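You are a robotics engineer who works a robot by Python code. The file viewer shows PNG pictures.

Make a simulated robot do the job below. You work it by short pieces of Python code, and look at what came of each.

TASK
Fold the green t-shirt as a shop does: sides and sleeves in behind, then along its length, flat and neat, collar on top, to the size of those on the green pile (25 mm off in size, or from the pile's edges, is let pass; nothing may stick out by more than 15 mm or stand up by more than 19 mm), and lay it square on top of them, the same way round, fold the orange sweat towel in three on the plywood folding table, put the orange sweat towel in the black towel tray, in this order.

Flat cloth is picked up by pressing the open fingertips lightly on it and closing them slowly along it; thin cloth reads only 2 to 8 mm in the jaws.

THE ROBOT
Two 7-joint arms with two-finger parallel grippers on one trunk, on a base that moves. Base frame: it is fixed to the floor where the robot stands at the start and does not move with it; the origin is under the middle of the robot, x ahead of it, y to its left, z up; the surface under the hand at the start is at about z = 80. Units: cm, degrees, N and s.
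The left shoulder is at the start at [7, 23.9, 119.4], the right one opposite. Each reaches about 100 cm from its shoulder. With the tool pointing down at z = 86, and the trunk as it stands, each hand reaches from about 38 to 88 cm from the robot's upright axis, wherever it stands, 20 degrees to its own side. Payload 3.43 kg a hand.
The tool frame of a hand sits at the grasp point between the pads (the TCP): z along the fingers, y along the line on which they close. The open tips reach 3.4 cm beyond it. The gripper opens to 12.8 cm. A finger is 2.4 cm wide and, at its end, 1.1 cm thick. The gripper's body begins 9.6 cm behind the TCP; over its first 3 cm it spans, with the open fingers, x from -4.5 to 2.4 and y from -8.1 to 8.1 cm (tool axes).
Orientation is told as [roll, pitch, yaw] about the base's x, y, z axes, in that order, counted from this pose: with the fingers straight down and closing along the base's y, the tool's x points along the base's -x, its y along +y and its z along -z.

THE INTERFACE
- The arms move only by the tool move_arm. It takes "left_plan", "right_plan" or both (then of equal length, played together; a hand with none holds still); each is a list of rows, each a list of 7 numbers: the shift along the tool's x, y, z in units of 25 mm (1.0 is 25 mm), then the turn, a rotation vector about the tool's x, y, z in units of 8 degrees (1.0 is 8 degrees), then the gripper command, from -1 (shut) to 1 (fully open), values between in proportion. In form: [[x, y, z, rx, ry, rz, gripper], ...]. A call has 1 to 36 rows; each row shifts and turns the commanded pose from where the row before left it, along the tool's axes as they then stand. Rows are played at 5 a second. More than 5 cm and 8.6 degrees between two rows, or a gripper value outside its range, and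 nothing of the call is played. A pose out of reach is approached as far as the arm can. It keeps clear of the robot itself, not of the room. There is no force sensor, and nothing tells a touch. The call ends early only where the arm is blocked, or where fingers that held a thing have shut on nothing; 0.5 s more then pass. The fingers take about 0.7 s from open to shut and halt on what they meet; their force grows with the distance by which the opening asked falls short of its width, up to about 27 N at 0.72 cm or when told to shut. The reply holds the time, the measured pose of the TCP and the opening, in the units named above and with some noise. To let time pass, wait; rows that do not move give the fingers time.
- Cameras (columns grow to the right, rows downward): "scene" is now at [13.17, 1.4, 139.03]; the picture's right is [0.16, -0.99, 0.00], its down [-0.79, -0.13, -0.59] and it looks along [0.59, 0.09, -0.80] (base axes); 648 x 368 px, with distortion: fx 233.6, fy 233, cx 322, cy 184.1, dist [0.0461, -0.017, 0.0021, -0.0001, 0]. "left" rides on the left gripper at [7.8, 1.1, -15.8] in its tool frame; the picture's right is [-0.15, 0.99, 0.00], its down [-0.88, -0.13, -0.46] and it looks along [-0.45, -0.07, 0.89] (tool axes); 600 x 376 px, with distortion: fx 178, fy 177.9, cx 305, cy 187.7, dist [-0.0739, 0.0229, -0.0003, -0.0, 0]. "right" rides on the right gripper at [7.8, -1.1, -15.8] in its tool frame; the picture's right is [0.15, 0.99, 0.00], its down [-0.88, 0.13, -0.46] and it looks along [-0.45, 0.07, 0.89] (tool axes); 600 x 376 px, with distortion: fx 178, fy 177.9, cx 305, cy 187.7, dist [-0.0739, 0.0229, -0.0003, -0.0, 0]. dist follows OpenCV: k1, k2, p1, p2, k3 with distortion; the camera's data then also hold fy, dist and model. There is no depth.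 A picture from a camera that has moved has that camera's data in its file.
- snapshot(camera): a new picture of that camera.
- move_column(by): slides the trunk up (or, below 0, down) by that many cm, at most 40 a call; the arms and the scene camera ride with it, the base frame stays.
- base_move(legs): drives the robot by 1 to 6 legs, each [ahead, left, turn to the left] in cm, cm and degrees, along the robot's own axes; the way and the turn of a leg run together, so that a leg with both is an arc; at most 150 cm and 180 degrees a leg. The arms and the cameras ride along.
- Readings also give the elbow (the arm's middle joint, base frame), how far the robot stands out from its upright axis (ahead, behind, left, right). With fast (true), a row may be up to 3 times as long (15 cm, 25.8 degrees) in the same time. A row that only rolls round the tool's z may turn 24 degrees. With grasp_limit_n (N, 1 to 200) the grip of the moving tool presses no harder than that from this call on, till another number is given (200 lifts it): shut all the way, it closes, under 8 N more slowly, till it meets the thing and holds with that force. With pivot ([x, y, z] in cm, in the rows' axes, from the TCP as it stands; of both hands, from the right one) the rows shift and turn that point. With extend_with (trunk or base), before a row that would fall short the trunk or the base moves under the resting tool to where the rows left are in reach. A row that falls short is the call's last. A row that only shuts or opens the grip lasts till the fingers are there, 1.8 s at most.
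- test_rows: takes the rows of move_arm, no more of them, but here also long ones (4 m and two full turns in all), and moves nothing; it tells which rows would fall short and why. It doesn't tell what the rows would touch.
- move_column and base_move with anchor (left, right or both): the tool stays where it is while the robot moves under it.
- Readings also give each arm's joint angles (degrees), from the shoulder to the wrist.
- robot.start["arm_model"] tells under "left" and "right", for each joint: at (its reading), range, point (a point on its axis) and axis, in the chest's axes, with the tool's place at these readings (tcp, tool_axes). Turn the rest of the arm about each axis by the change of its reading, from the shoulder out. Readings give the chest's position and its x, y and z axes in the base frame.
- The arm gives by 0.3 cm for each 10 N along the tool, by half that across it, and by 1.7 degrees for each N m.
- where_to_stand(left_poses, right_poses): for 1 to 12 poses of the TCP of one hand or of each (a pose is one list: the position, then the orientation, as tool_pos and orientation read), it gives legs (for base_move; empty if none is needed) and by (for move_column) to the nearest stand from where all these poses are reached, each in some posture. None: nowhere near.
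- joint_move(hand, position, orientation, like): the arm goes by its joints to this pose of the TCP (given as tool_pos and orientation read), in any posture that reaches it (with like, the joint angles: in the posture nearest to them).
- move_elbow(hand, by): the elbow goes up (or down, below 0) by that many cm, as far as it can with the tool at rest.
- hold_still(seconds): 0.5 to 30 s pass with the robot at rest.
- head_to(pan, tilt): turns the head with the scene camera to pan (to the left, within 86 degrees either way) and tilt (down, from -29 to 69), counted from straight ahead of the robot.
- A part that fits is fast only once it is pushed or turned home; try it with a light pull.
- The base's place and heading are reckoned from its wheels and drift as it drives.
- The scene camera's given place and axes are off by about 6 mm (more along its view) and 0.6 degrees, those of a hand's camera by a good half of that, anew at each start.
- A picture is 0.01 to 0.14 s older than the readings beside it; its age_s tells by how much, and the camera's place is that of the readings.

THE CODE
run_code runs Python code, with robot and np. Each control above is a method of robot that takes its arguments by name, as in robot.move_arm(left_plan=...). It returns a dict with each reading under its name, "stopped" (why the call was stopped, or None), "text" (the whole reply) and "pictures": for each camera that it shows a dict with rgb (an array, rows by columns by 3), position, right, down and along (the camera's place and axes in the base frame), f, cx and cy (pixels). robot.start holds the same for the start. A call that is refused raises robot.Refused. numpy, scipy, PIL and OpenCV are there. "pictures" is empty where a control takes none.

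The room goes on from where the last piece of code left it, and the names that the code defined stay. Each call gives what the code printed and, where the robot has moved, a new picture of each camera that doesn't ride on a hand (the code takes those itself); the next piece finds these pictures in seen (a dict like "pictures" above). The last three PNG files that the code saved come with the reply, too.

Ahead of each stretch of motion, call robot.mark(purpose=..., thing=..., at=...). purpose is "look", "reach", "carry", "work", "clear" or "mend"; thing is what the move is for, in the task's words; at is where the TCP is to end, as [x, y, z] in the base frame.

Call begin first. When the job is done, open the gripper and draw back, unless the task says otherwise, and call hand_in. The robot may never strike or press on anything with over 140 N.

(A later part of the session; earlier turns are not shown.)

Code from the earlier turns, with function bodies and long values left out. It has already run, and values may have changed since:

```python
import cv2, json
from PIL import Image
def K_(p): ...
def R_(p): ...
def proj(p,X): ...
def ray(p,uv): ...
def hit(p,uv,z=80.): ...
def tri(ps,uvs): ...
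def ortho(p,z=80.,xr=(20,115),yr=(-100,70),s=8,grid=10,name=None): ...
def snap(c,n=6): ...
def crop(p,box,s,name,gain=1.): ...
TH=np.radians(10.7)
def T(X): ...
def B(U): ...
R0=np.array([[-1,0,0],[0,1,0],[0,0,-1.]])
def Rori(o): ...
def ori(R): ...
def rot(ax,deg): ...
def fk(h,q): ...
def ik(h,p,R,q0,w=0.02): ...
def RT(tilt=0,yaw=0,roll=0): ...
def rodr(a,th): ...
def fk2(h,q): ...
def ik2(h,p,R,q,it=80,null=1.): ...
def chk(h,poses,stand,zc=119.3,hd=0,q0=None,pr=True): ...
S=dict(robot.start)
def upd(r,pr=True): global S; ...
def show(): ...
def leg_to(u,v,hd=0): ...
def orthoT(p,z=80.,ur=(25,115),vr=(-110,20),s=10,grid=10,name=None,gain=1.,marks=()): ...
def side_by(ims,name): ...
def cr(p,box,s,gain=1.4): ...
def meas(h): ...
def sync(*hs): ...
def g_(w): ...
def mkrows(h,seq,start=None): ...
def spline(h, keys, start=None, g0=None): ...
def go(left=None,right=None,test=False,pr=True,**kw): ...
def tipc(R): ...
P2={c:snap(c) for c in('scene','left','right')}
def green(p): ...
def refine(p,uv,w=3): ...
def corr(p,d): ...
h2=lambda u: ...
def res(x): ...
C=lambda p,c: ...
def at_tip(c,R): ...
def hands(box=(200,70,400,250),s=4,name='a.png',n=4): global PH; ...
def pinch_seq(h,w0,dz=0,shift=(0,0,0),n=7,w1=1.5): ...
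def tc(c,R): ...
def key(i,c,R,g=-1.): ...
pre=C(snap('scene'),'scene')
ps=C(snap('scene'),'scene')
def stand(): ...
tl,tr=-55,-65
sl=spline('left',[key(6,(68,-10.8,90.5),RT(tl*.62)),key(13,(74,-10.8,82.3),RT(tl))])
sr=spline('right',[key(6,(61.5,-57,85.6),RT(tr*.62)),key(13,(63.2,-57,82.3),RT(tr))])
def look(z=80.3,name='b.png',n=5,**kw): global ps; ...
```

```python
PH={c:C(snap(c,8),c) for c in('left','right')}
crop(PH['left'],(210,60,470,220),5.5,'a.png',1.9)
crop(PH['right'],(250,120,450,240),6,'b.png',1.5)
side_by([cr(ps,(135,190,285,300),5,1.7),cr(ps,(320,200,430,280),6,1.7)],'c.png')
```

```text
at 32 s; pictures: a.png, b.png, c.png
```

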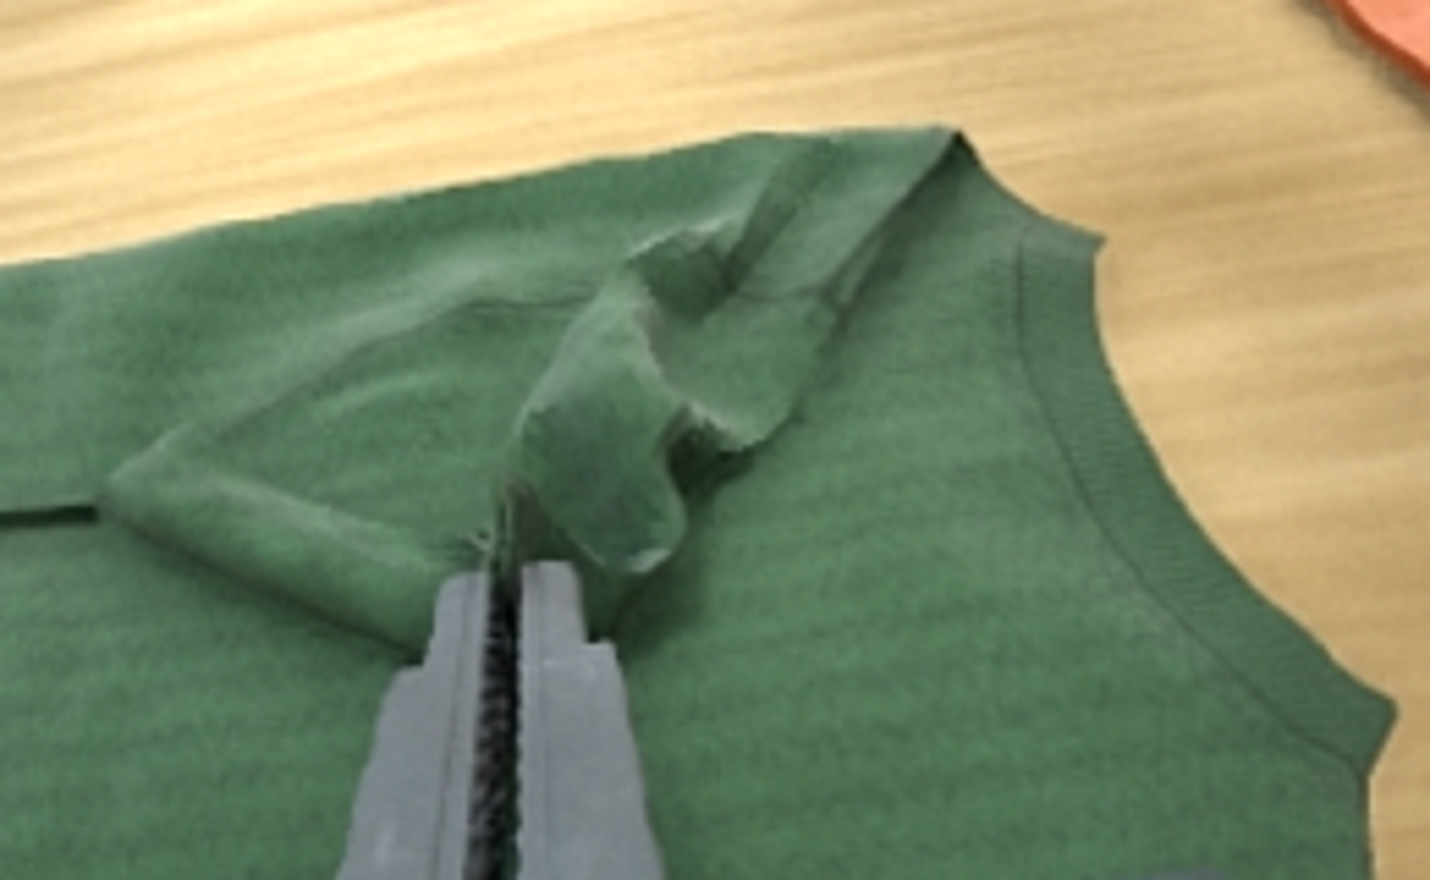

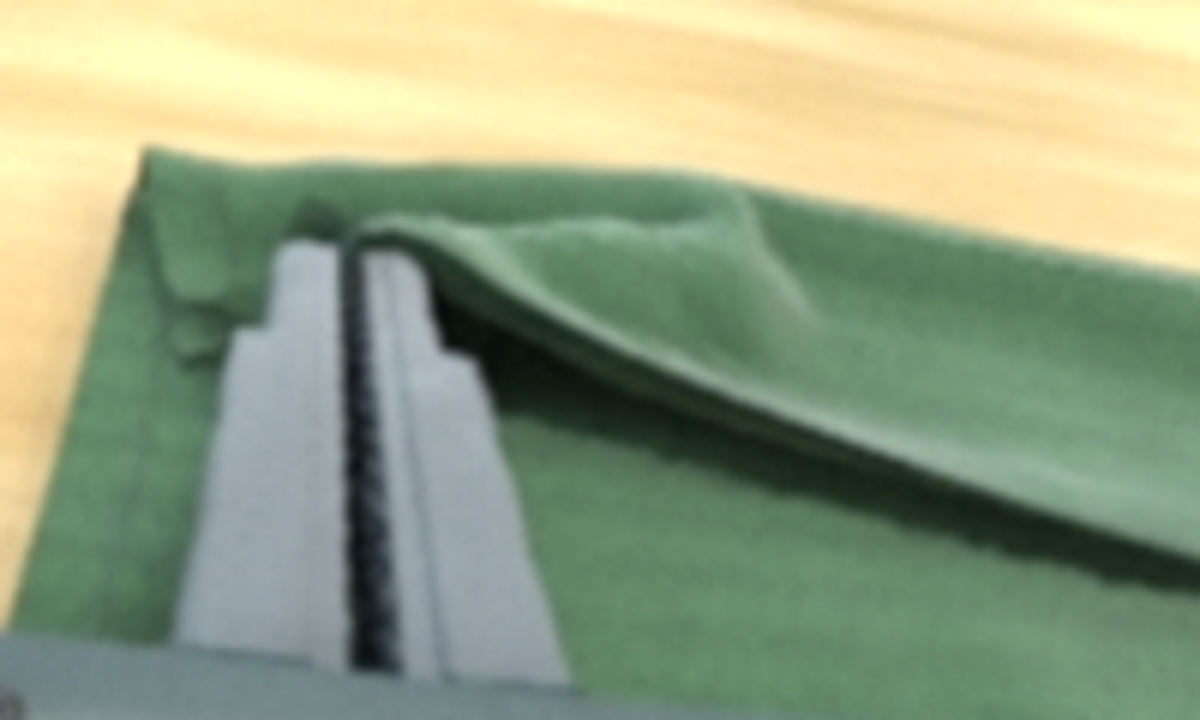

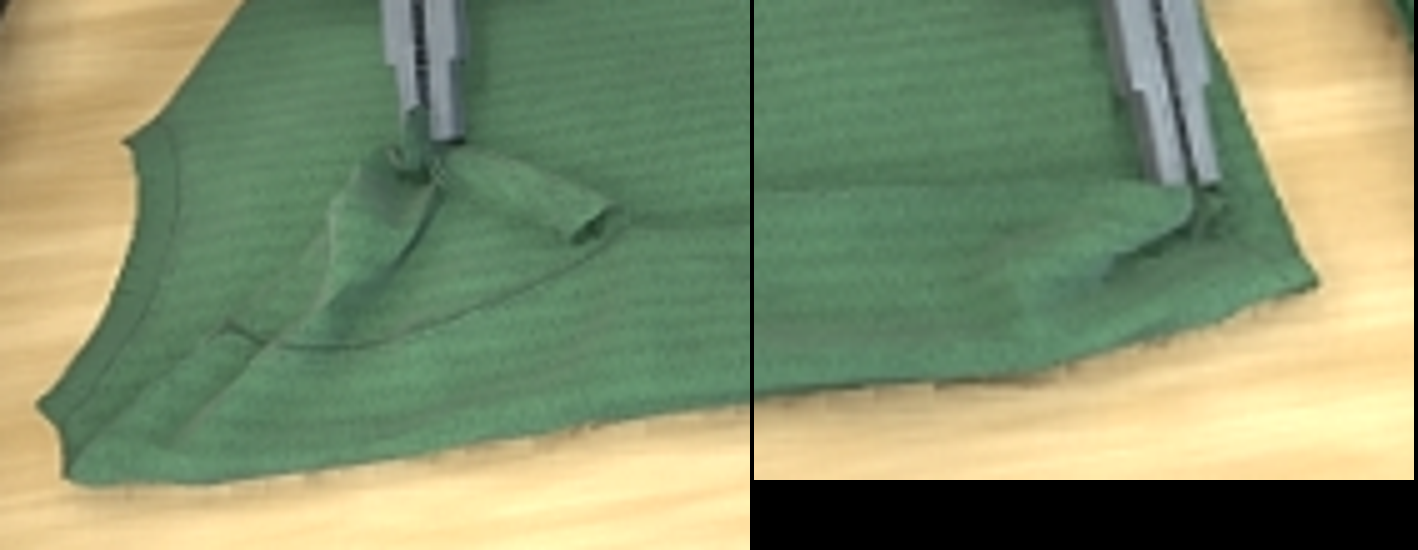

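```python
robot.mark(purpose='clear',thing='green t-shirt',at=B([88,-10.8,89]).round(1).tolist())
sl=spline('left',[key(1,(74.3,-11,82.2),RT(-56),g_(1.6)),key(3,(76,-11,82.1),RT(-56),g_(1.8)),key(7,(81.5,-11,82.6),RT(-48),g_(3.5)),key(12,(88,-11,87),RT(-20),g_(5))])
sr=spline('right',[key(1,(63.5,-57.5,82.2),RT(-66),g_(1.6)),key(3,(65,-58,82.1),RT(-66),g_(1.8)),key(7,(70,-58.5,82.5),RT(-58),g_(3.5)),key(12,(78,-58.5,87),RT(-30),g_(5))])
r=go(left=sl,right=sr,test=True)
if 'every row' in r['text']:
    go(left=sl,right=sr); hands(box=(100,0,500,260),s=2); look()
    side_by([cr(ps,(135,190,285,300),5,1.7),cr(ps,(320,200,430,280),6,1.7)],'c.png')
```

```text
left_plan 12 max step 1.9 cm 7.2 deg
right_plan 12 max step 2.2 cm 7.2 deg
every row is in reach
left T [ 89.16 -11.04  90.26] oriT [ 0.2 20.  -0. ] w 5.0 q [99.5, 20.2, -124.4, 61.9, 124.9, -84.5, 31.8] elb [ 69.   4. 124.]
right T [ 79.72 -58.54  89.96] oriT [ 0.1 29.8 -0.2] w 5.0 q [92.8, 34.6, -108.9, 77.7, -64.7, 96.2, -140.1] elb [ 64. -78. 120.]
t 35.3 base T [ 20.7 -31.4] hd -0.7 chest z 119.26 head [-8.0, 50.1]
left meas-cmd [-0.   -0.04  0.07]
right meas-cmd [ 0.02 -0.04  0.02]
at 35 s; pictures: scene, a.png, b.png, c.png
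```

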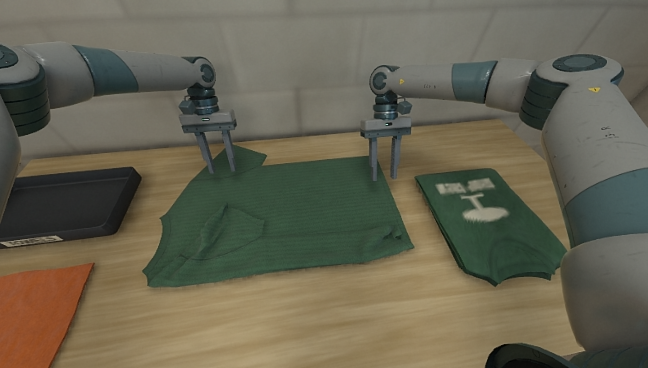

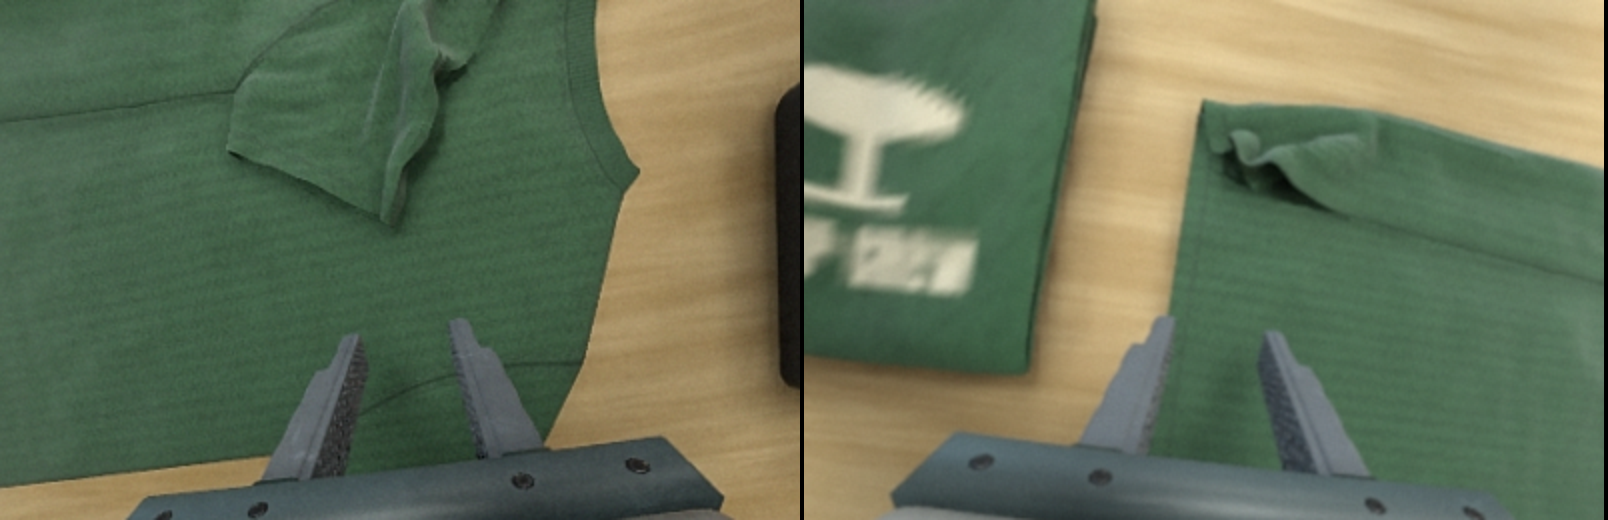

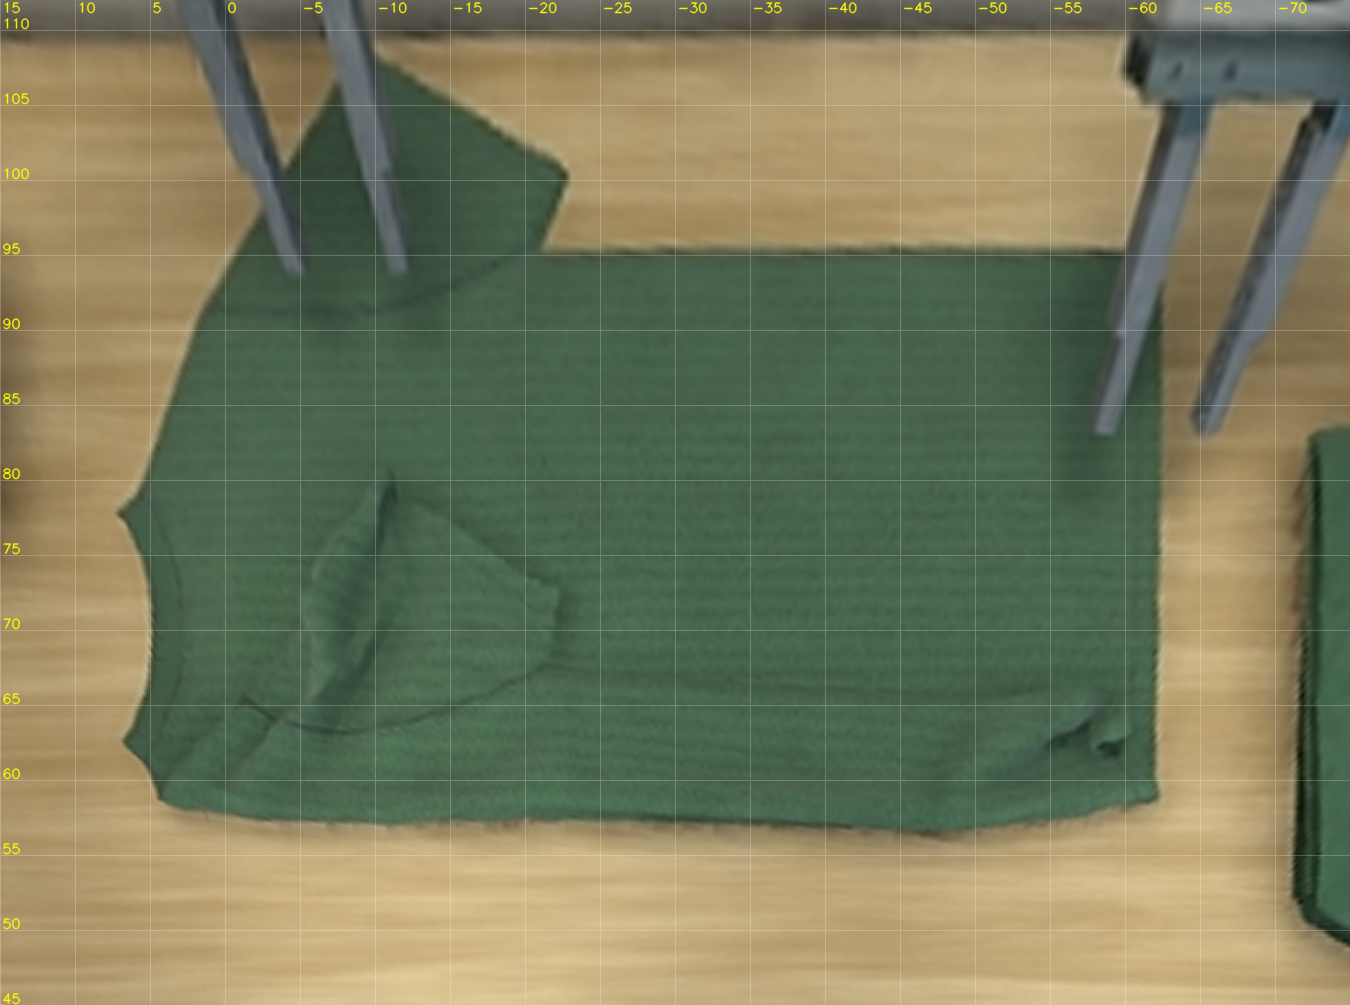

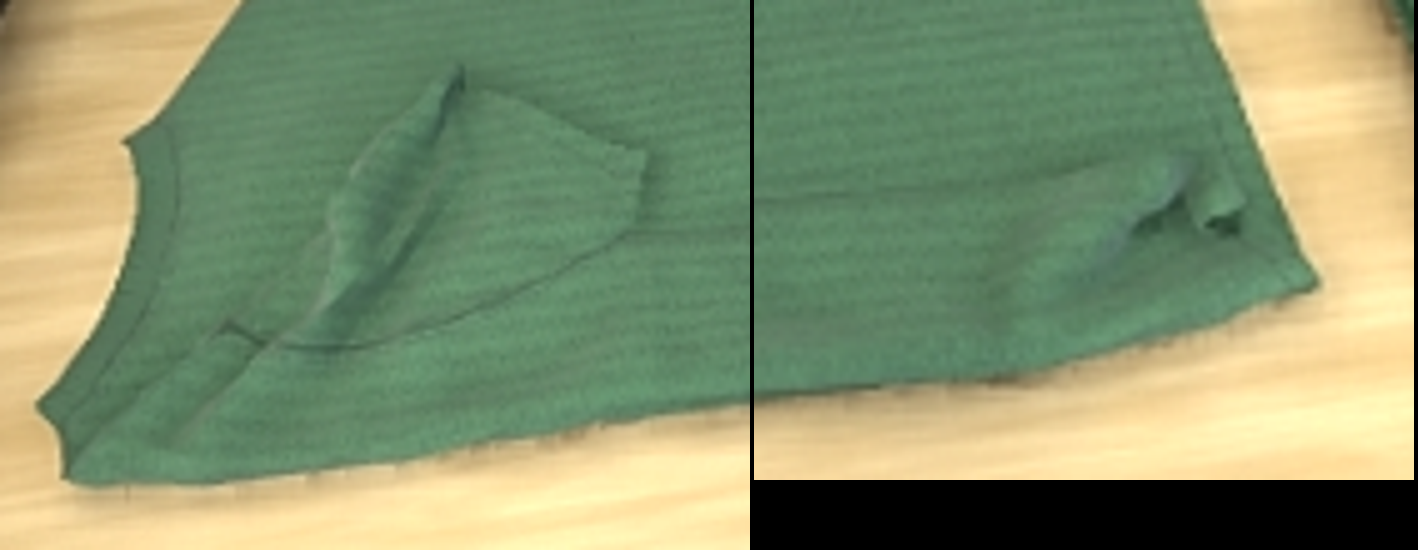

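```python
PH={c:C(snap(c,12),c) for c in('left','right')}; ps=C(snap('scene',12),'scene')
def stretch(im,lo=1,hi=99.5):
    g=im[...,1].astype(np.float32); m=im[...,1].astype(int)>im[...,0].astype(int)+8
    a,b=np.percentile(g[m],[lo,hi]) if m.sum()>50 else (0,255)
    return np.clip((im.astype(np.float32)-a*.8)/(b-a*.8)*230,0,255).astype(np.uint8)
def multi(plist,zs,ur,vr,s,name,grid=5):
    rows=[np.hstack([np.pad(stretch(orthoT(p,z=z,ur=ur,vr=vr,s=s,grid=grid)),((0,3),(0,3),(0,0))) for p in plist]) for z in zs]
    Image.fromarray(np.vstack(rows)).save(name)
multi([ps,PH['left'],PH['right']],[80.5,82.5],(55,84),(-24,6),17,'a.png')
multi([ps,PH['left'],PH['right']],[80.5,82.5],(54,72),(-65,-45),25,'b.png')
side_by([cr(PH['left'],(230,0,380,130),5,1.9),cr(PH['right'],(285,35,395,120),7,1.5)],'c.png')
print([T(p['position']).round(1) for p in (ps,PH['left'],PH['right'])])
```

```text
[array([ 35. , -33. , 139.4]), array([ 87.1,  -9.8, 107.8]), array([ 80.8, -59.9, 107.3])]
at 35 s; pictures: a.png, b.png, c.png
```

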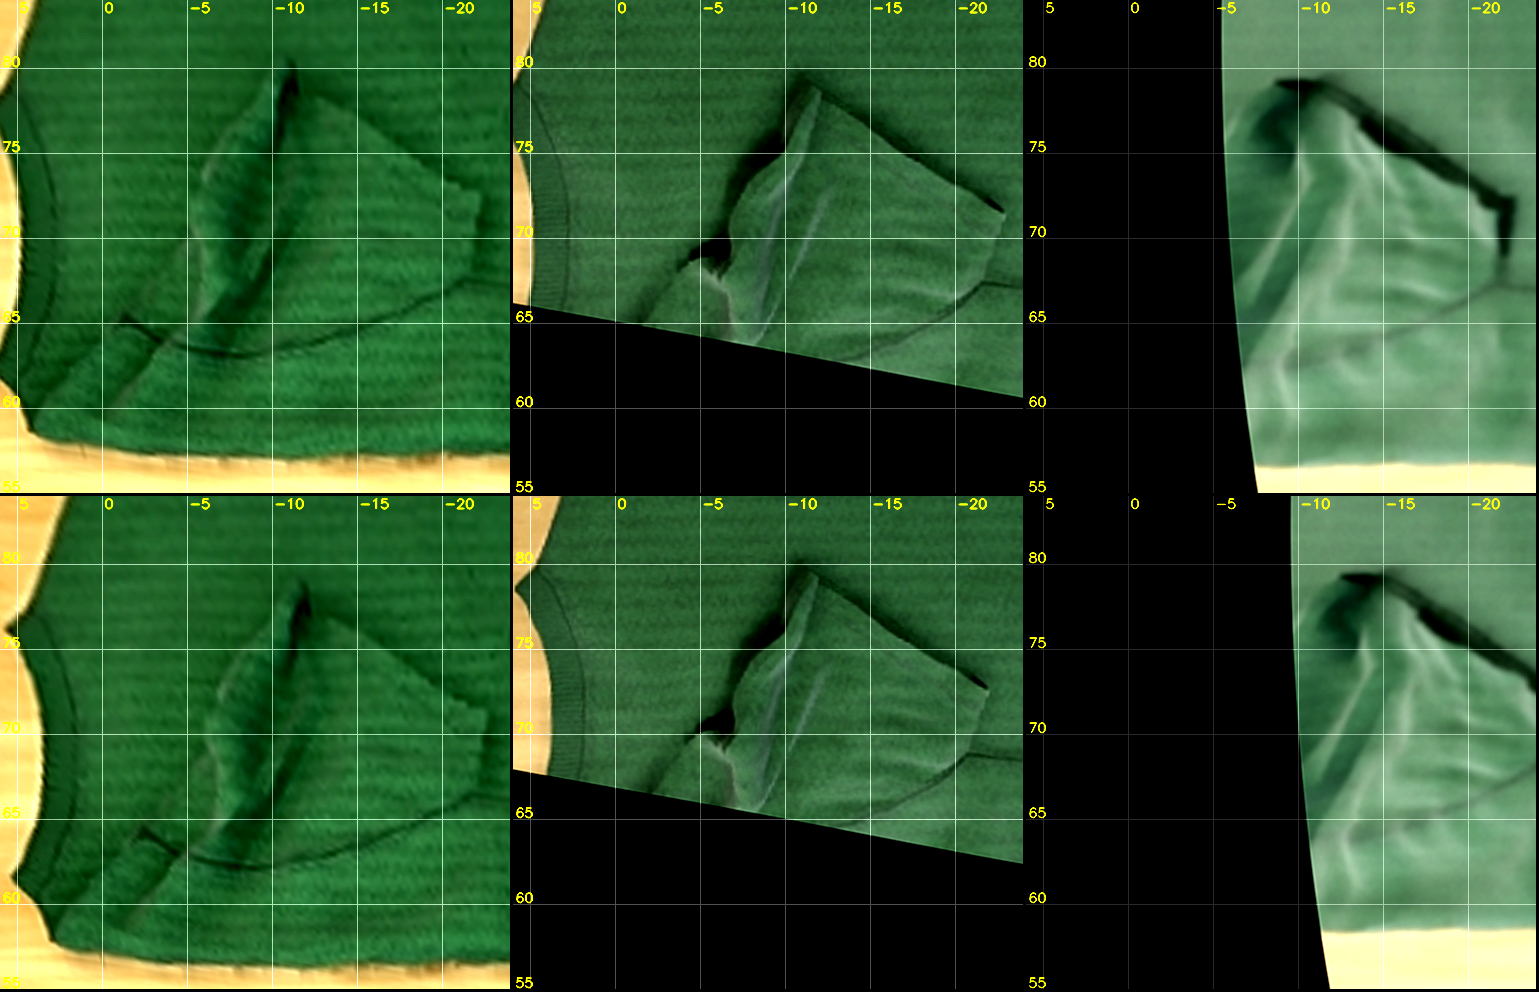

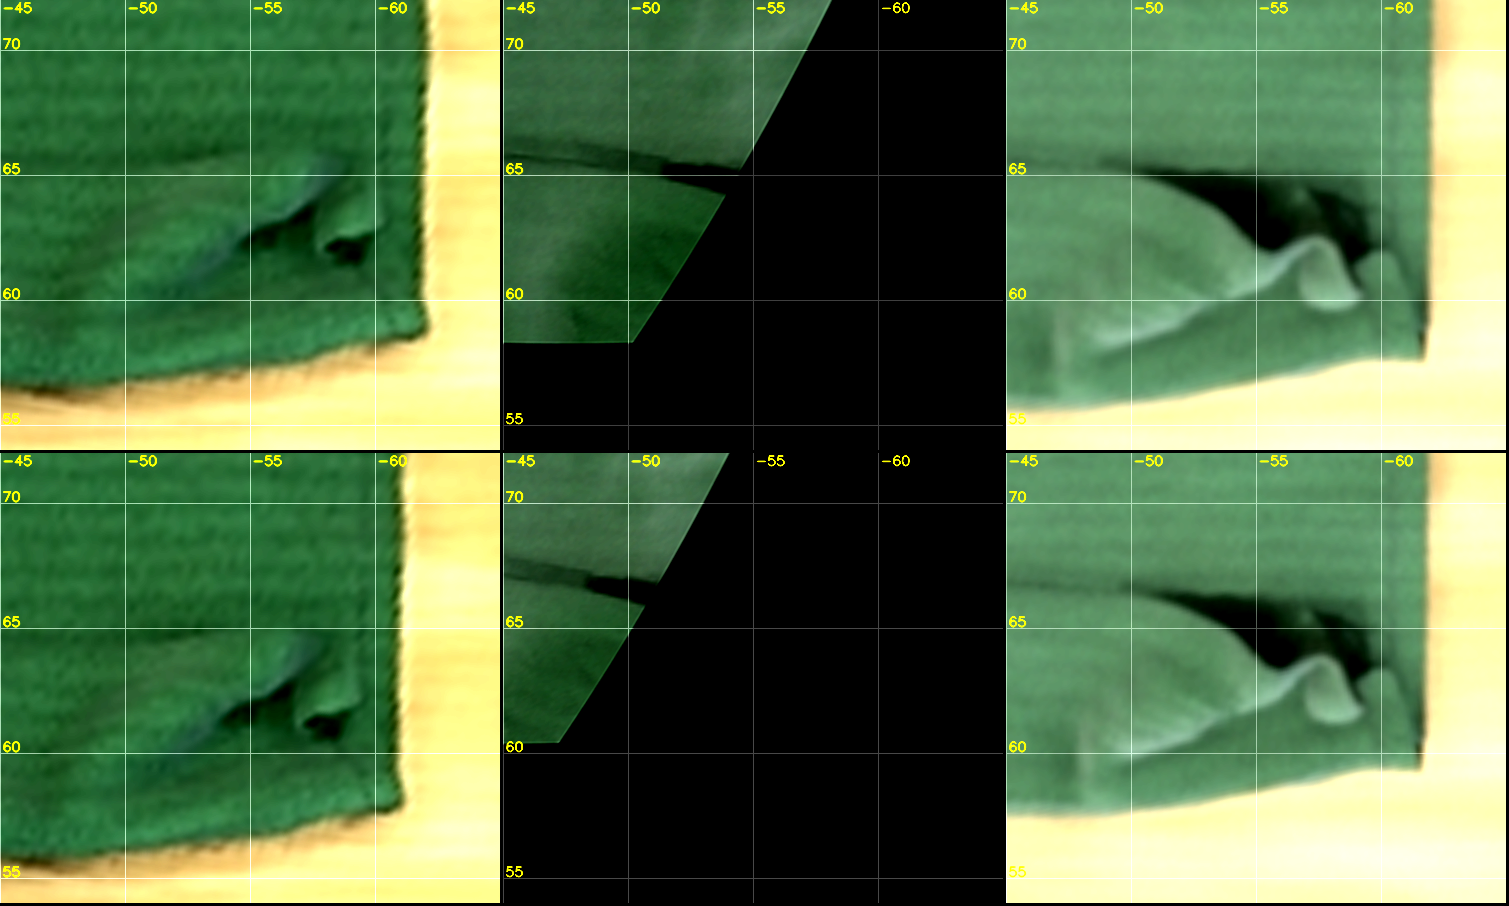

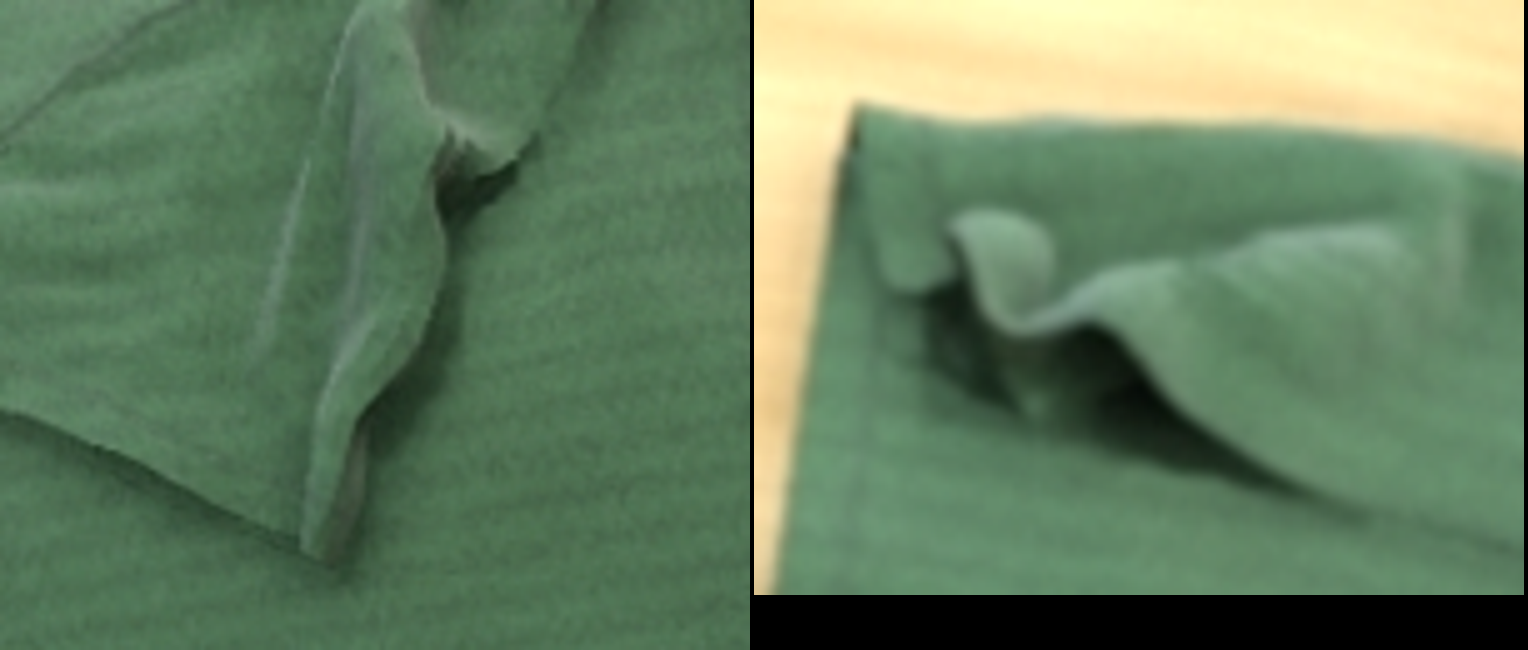

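```python
def RY(yaw,lean=0,roll=0):  # yaw about the vertical; lean>0: fingers point away from the camera's side
    return rot([0,0,1],yaw)@rot([0,1,0],-lean)@rot([1,0,0],roll)@R0
def kt(i,c,R,g=-1.): return (i,at_tip(c,R),R,g)
RL=RY(70,-22); RR=RY(-22,-25)
print(RL.round(2))
sl=spline('left',[kt(10,(70.5,-13.5,84.5),RL,g_(7.5)),kt(14,(69.8,-12.6,81.1),RL,g_(7.5)),kt(19,(70,-7.5,81.0),RL,g_(7.5)),kt(24,(70.3,-2.0,81.0),RL,g_(7.5)),kt(27,(71,0.5,82.5),RL,g_(7.5)),kt(32,(79,-1,87),RY(50,-15),g_(6.5))])
sr=spline('right',[kt(10,(59.5,-55,85.5),RR,g_(2.2)),kt(14,(59.4,-55.3,81.0),RR,g_(2.2)),kt(19,(64,-57.6,80.85),RR,g_(2.2)),kt(24,(69.5,-60.2,80.85),RR,g_(2.2)),kt(27,(72.5,-60.8,82),RR,g_(2.6)),kt(32,(80,-60,86),RY(-10,-22),g_(4))])
r=go(left=sl,right=sr,test=True)
```

```text
[[-0.32 -0.94 -0.13]
 [-0.87  0.34 -0.35]
 [ 0.37  0.   -0.93]]
left_plan 32 max step 2.5 cm 9.7 deg
right_plan 32 max step 2.8 cm 3.5 deg
every row is in reach
at 35 s; pictures: scene
```

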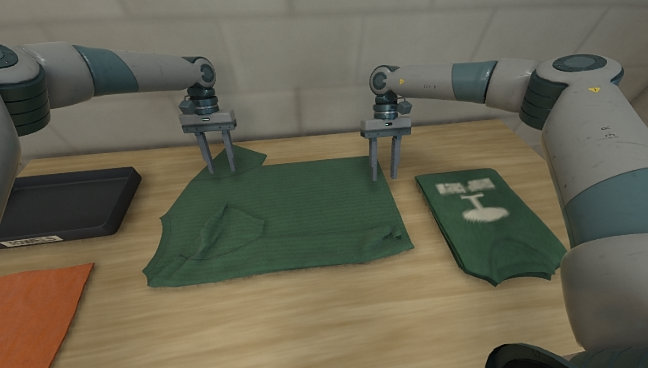

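```python
sl=spline('left',[kt(13,(70.5,-13.5,84.0),RL,g_(7.5)),kt(16,(69.8,-12.6,81.1),RL,g_(7.5)),kt(21,(70,-7.5,81.0),RL,g_(7.5)),kt(26,(70.3,-2.0,81.0),RL,g_(7.5)),kt(29,(71,0.5,82.5),RL,g_(7.5)),kt(34,(79,-1,87),RY(50,-15),g_(6.5))])
sr=spline('right',[kt(12,(59.5,-55,85.5),RR,g_(2.2)),kt(16,(59.4,-55.3,81.0),RR,g_(2.2)),kt(21,(64,-57.6,80.85),RR,g_(2.2)),kt(26,(69.5,-60.2,80.85),RR,g_(2.2)),kt(29,(72.5,-60.8,82),RR,g_(2.6)),kt(34,(80,-60,86),RY(-10,-22),g_(4))])
robot.mark(purpose='work',thing='green t-shirt: smooth the folded sleeve and hem corner',at=B([70,-2,84]).round(1).tolist())
go(left=sl,right=sr)
PH={c:C(snap(c,8),c) for c in('left','right')}; look(n=8)
side_by([cr(PH['left'],(100,0,500,260),2.2,1.7),cr(PH['right'],(230,0,430,200),3.5,1.4)],'c.png')
multi([ps,PH['left'],PH['right']],[80.5],(54,84),(-66,8),7,'a.png')
```

```text
left T [78.77 -1.17 90.64] oriT [ 0.2 15.  50.1] w 6.4 q [103.8, 50.2, -119.7, 97.6, 112.4, -69.7, 88.9] elb [ 57.  23. 125.]
right T [ 80.07 -59.97  89.63] oriT [ 0.2 21.9 -9.9] w 4.0 q [94.2, 40.3, -109.1, 84.3, -67.8, 87.7, -130.5] elb [ 62. -81. 121.]
t 43.0 base T [ 20.7 -31.4] hd -0.7 chest z 119.3 head [-8.0, 50.1]
left meas-cmd [-0.05  0.05  0.05]
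right meas-cmd [-0.09  0.06  0.03]
at 43 s; pictures: scene, b.png, c.png, a.png
```

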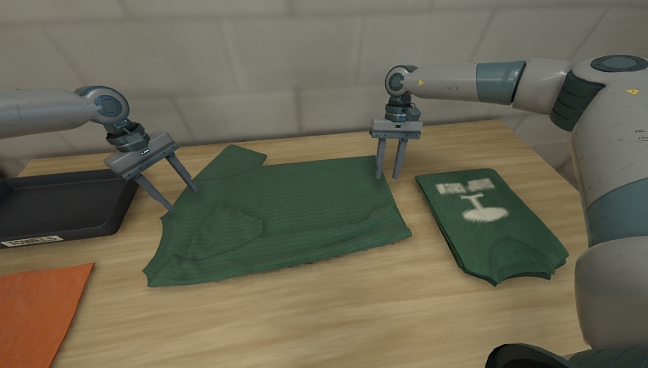

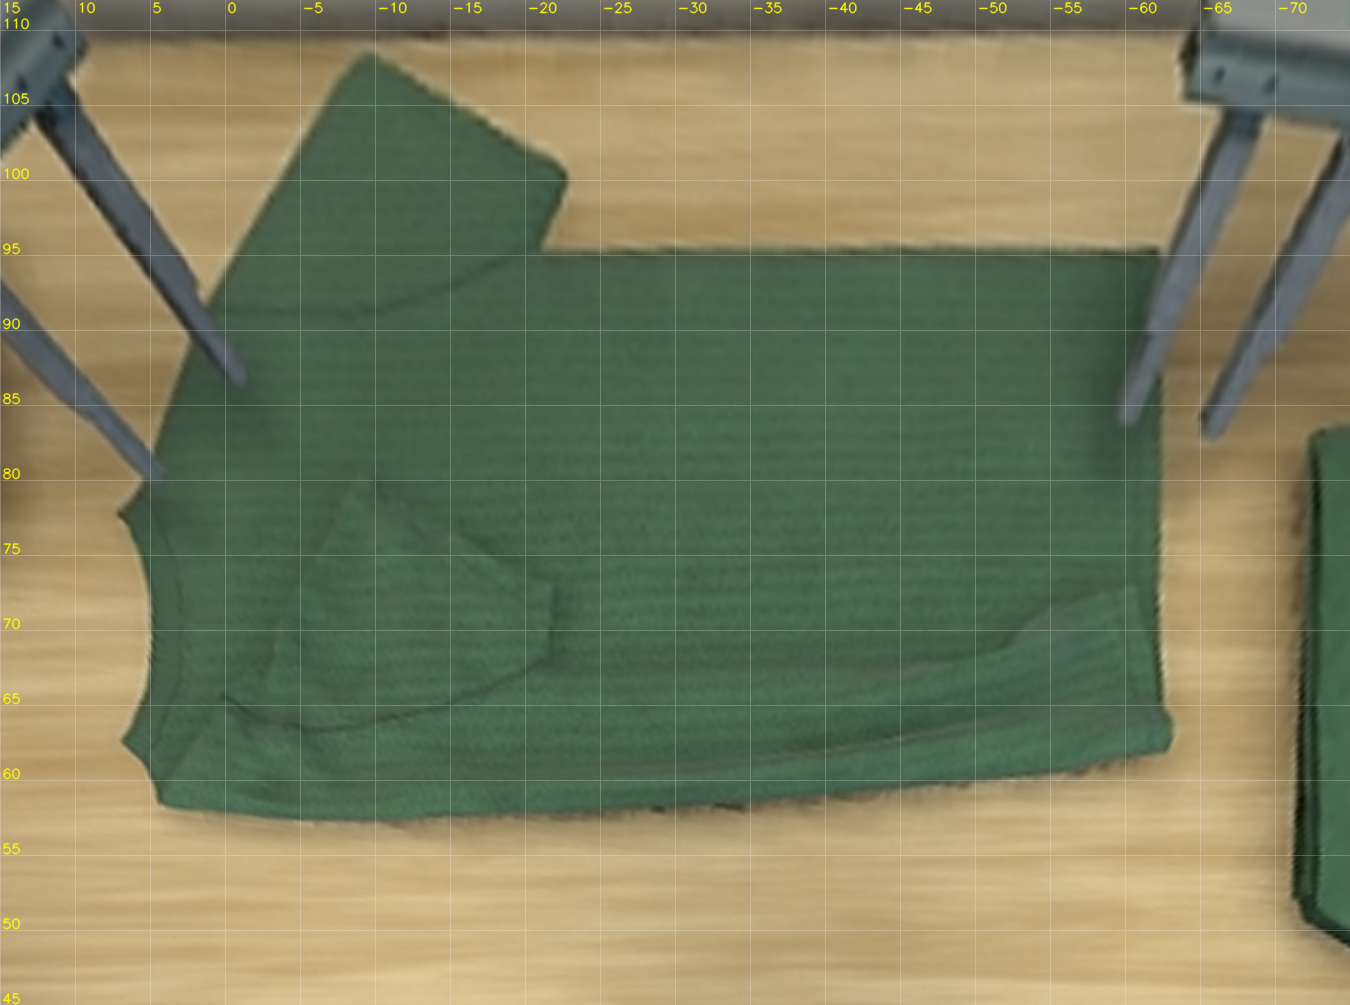

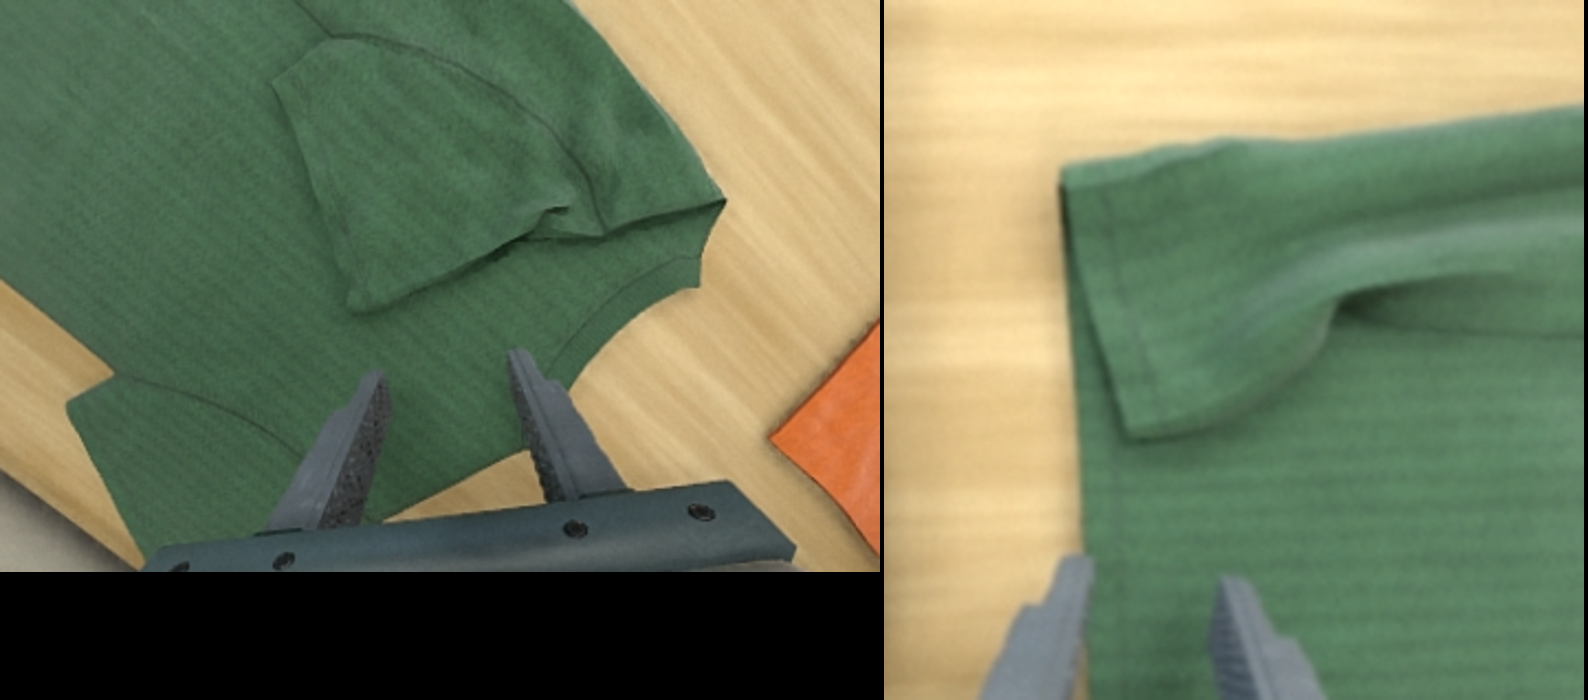

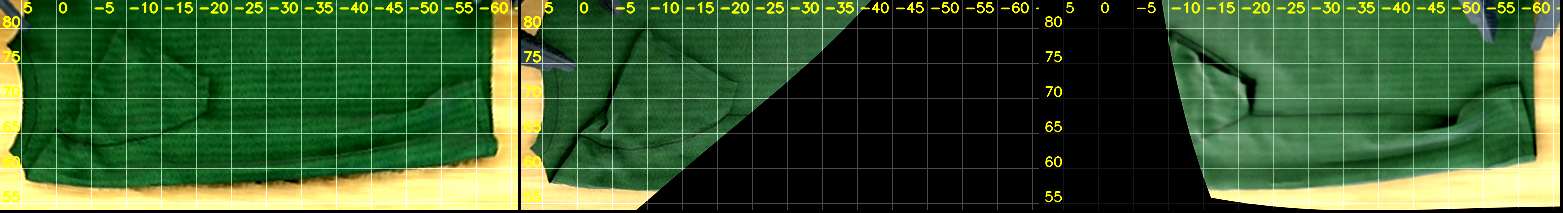

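```python
PH={c:C(snap(c,12),c) for c in('left','right')}; ps=C(snap('scene',16),'scene')
multi([ps,PH['right']],[80.5,82],(54,76),(-66,-30),21,'a.png')
side_by([stretch(cr(ps,(310,200,425,275),7,1.)),stretch(cr(PH['right'],(265,20,385,140),6,1.))],'c.png')
```

```text
at 43 s; pictures: a.png, c.png
```

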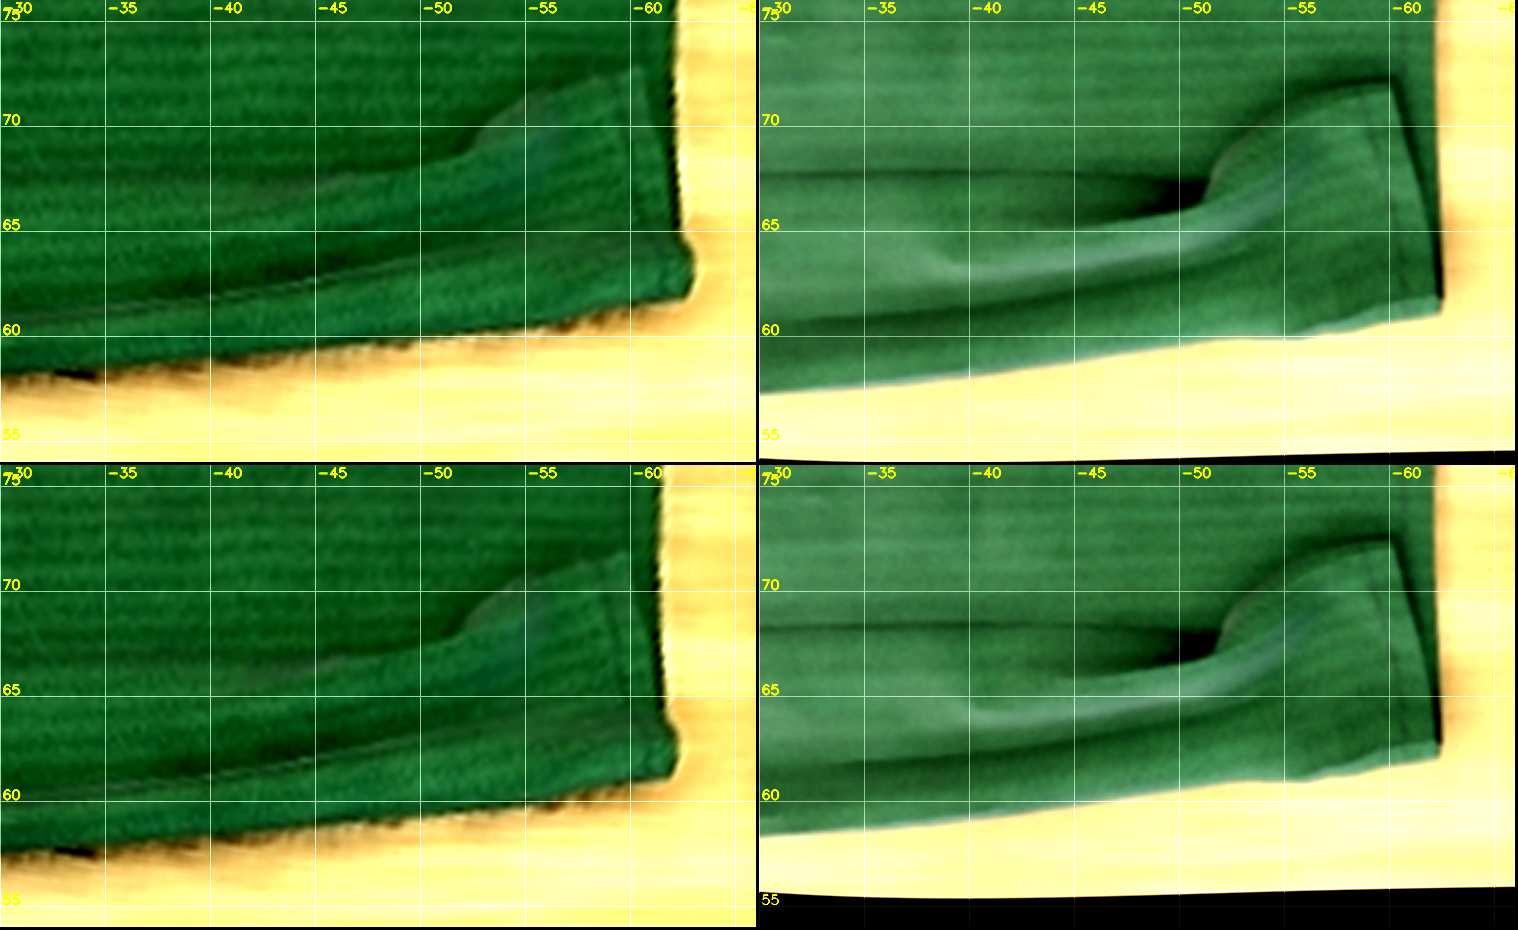

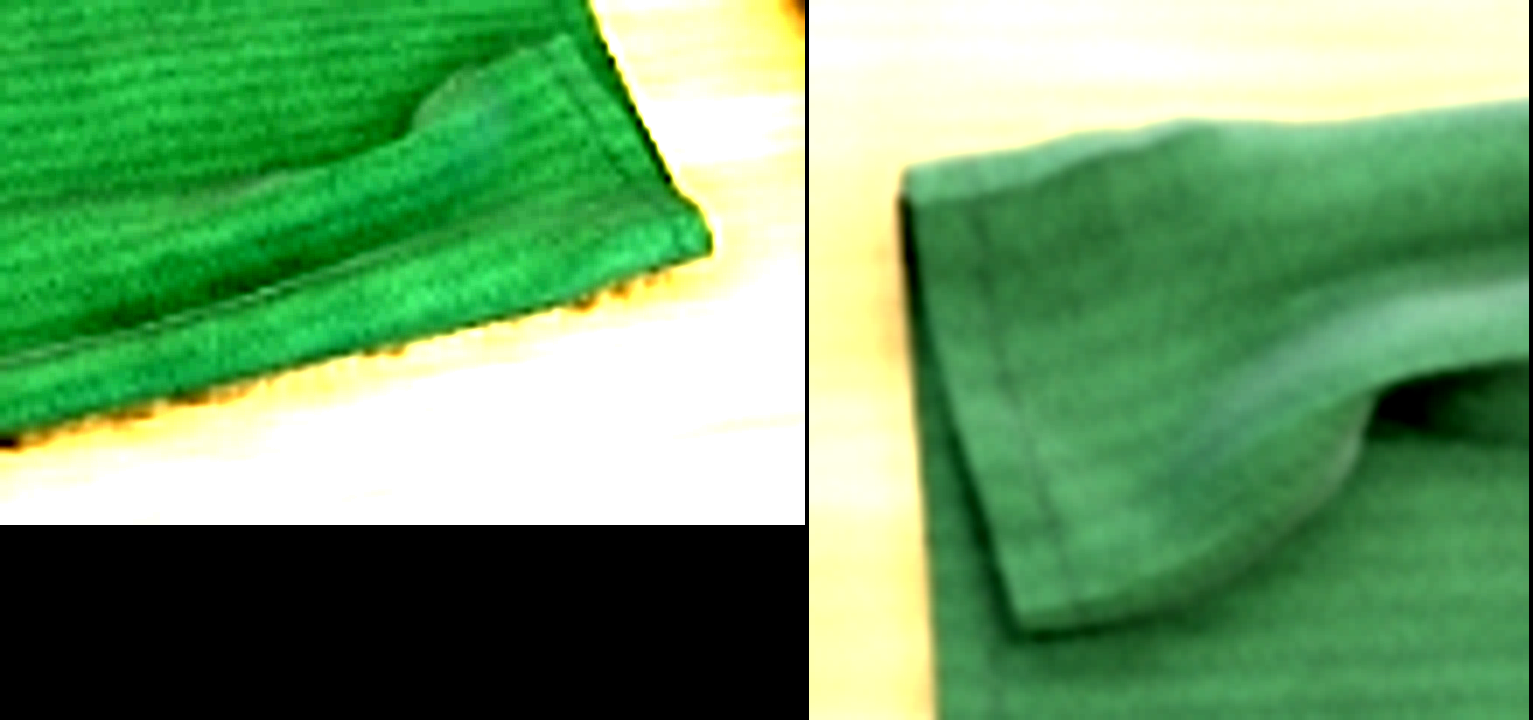

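```python
RR=RY(0,-10)
sr=spline('right',[kt(9,(63.2,-58,84.3),RR,g_(3.5)),kt(13,(63.0,-58,80.4),RR,g_(3.5)),kt(14,(62.9,-58,80.35),RR,g_(3.5)),kt(21,(59.1,-58.1,80.35),RR,g_(3.5)),kt(22,(59.0,-58.1,80.5),RR,g_(3.5)),kt(26,(59.5,-58.1,85),RR,g_(3.5)),kt(31,(68,-59,88.5),RY(-20,-8),g_(4))])
sl=spline('left',[kt(18,(100.5,-10.3,85.5),RY(90),g_(4)),kt(31,(100.5,-10.3,85.5),RY(90),g_(4))])
r=go(left=sl,right=sr,test=True)
r2=go(left=spline('left',[kt(18,(100.5,-10.3,85.5),RY(90),g_(4)),kt(28,(104.5,-10.3,80),RY(90),g_(4))]),test=True)
```

```text
left_plan 31 max step 1.8 cm 3.3 deg
right_plan 31 max step 2.7 cm 5.6 deg
every row is in reach
left_plan 28 max step 1.7 cm 3.3 deg
left hand would fall short: row 26, 27 (row 26: the arm is stretched; short by 0.4 cm and 0.0 degrees; the last pose is in reach with the trunk moved by -5.0 cm; with extend_with the robot looks for a place from which the rows are in reach)
at 43 s; pictures: scene
```

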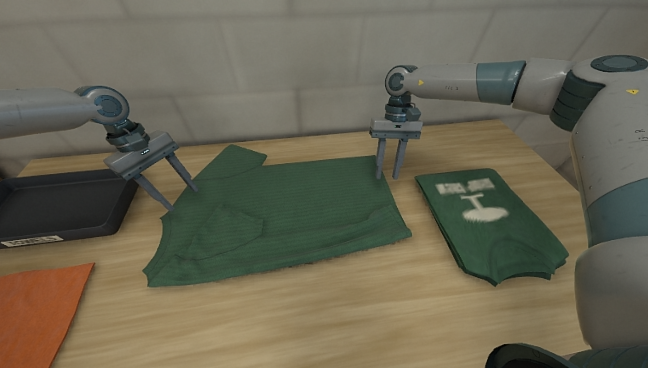

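```python
def wallview(p,u,vr=(-90,30),zr=(70,115),s=9):
    zs=zr[1]-np.arange(int((zr[1]-zr[0])*s))/s; vs=vr[1]-np.arange(int((vr[1]-vr[0])*s))/s
    V,Z=np.meshgrid(vs,zs); uv=proj(p,B(np.stack([np.full_like(V,u),V,Z],-1))).astype(np.float32)
    return cv2.remap(p['rgb'],uv[...,0],uv[...,1],cv2.INTER_CUBIC)
pa=C(P2['scene'],'scene'); pb=ps
for u in range(108,136,2):
    a,b=[cv2.cvtColor(wallview(p,u,vr=(-55,-20),zr=(84,106),s=4),cv2.COLOR_RGB2GRAY).astype(np.float32) for p in(pa,pb)]
    a,b=[cv2.GaussianBlur(x,(0,0),2)-cv2.GaussianBlur(x,(0,0),10) for x in(a,b)]
    print(u,round(np.corrcoef(a.ravel(),b.ravel())[0,1],2),end='; ')
Image.fromarray(np.clip((np.vstack([wallview(pa,116),wallview(pb,116)]).astype(float)-60)*2.5,0,255).astype(np.uint8)).save('a.png')
```

```text
108 0.83; 110 0.91; 112 0.91; 114 0.88; 116 0.82; 118 0.74; 120 0.65; 122 0.55; 124 0.44; 126 0.35; 128 0.26; 130 0.18; 132 0.09; 134 -0.03;
at 43 s; pictures: a.png
```

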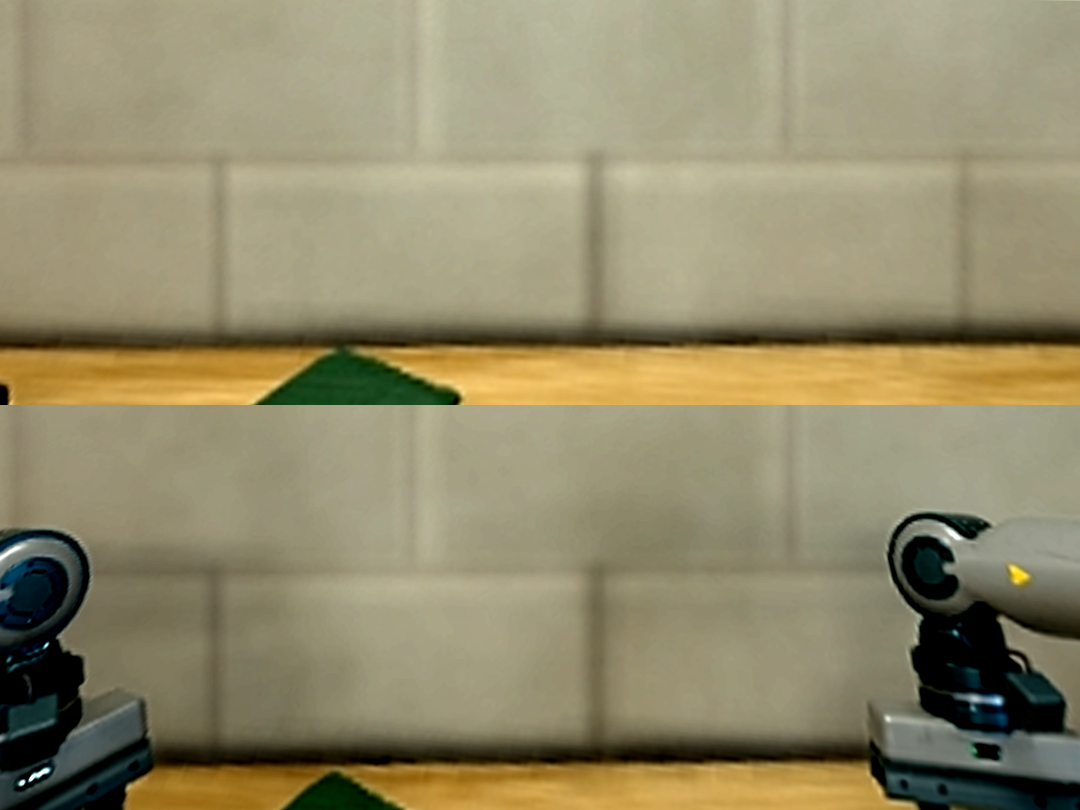

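```python
sl=spline('left',[kt(22,(102,-10.8,85.5),RY(0,10),g_(4)),kt(31,(102,-10.8,85.5),RY(0,10),g_(4))])
r=go(left=sl,right=sr,test=True)
if 'every row' in r['text']:
    robot.mark(purpose='mend',thing='green t-shirt: draw the hem end of the near fold back',at=B([58.5,-58,84]).round(1).tolist())
    go(left=sl,right=sr)
    PH={c:C(snap(c,8),c) for c in('left','right')}; look(n=8)
    side_by([cr(PH['left'],(150,50,450,260),2.6,1.7),cr(PH['right'],(200,20,450,230),3,1.4)],'c.png')
    side_by([orthoT(PH['left'],z=80.2,ur=(88,114),vr=(-26,4),s=22,grid=5,gain=1.6),stretch(orthoT(ps,z=80.5,ur=(52,78),vr=(-66,-30),s=22,grid=5))],'a.png')
```

```text
left_plan 31 max step 1.6 cm 3.5 deg
right_plan 31 max step 2.7 cm 5.6 deg
every row is in reach
left T [102.58 -10.78  89.15] oriT [ -0.  -10.1  -0.1] w 3.9 q [94.3, 21.1, -113.2, 57.2, 99.3, -65.7, 35.7] elb [ 69.   5. 121.]
right T [ 67.3  -58.74  92.03] oriT [  0.    8.  -19.7] w 4.0 q [100.5, 54.7, -110.0, 123.6, -83.3, 77.7, -94.4] elb [ 54. -89. 123.]
t 49.8 base T [ 20.7 -31.4] hd -0.7 chest z 119.26 head [-8.0, 50.1]
left meas-cmd [-0.01  0.02  0.09]
right meas-cmd [-0.02  0.02 -0.  ]
at 50 s; pictures: scene, b.png, c.png, a.png
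```

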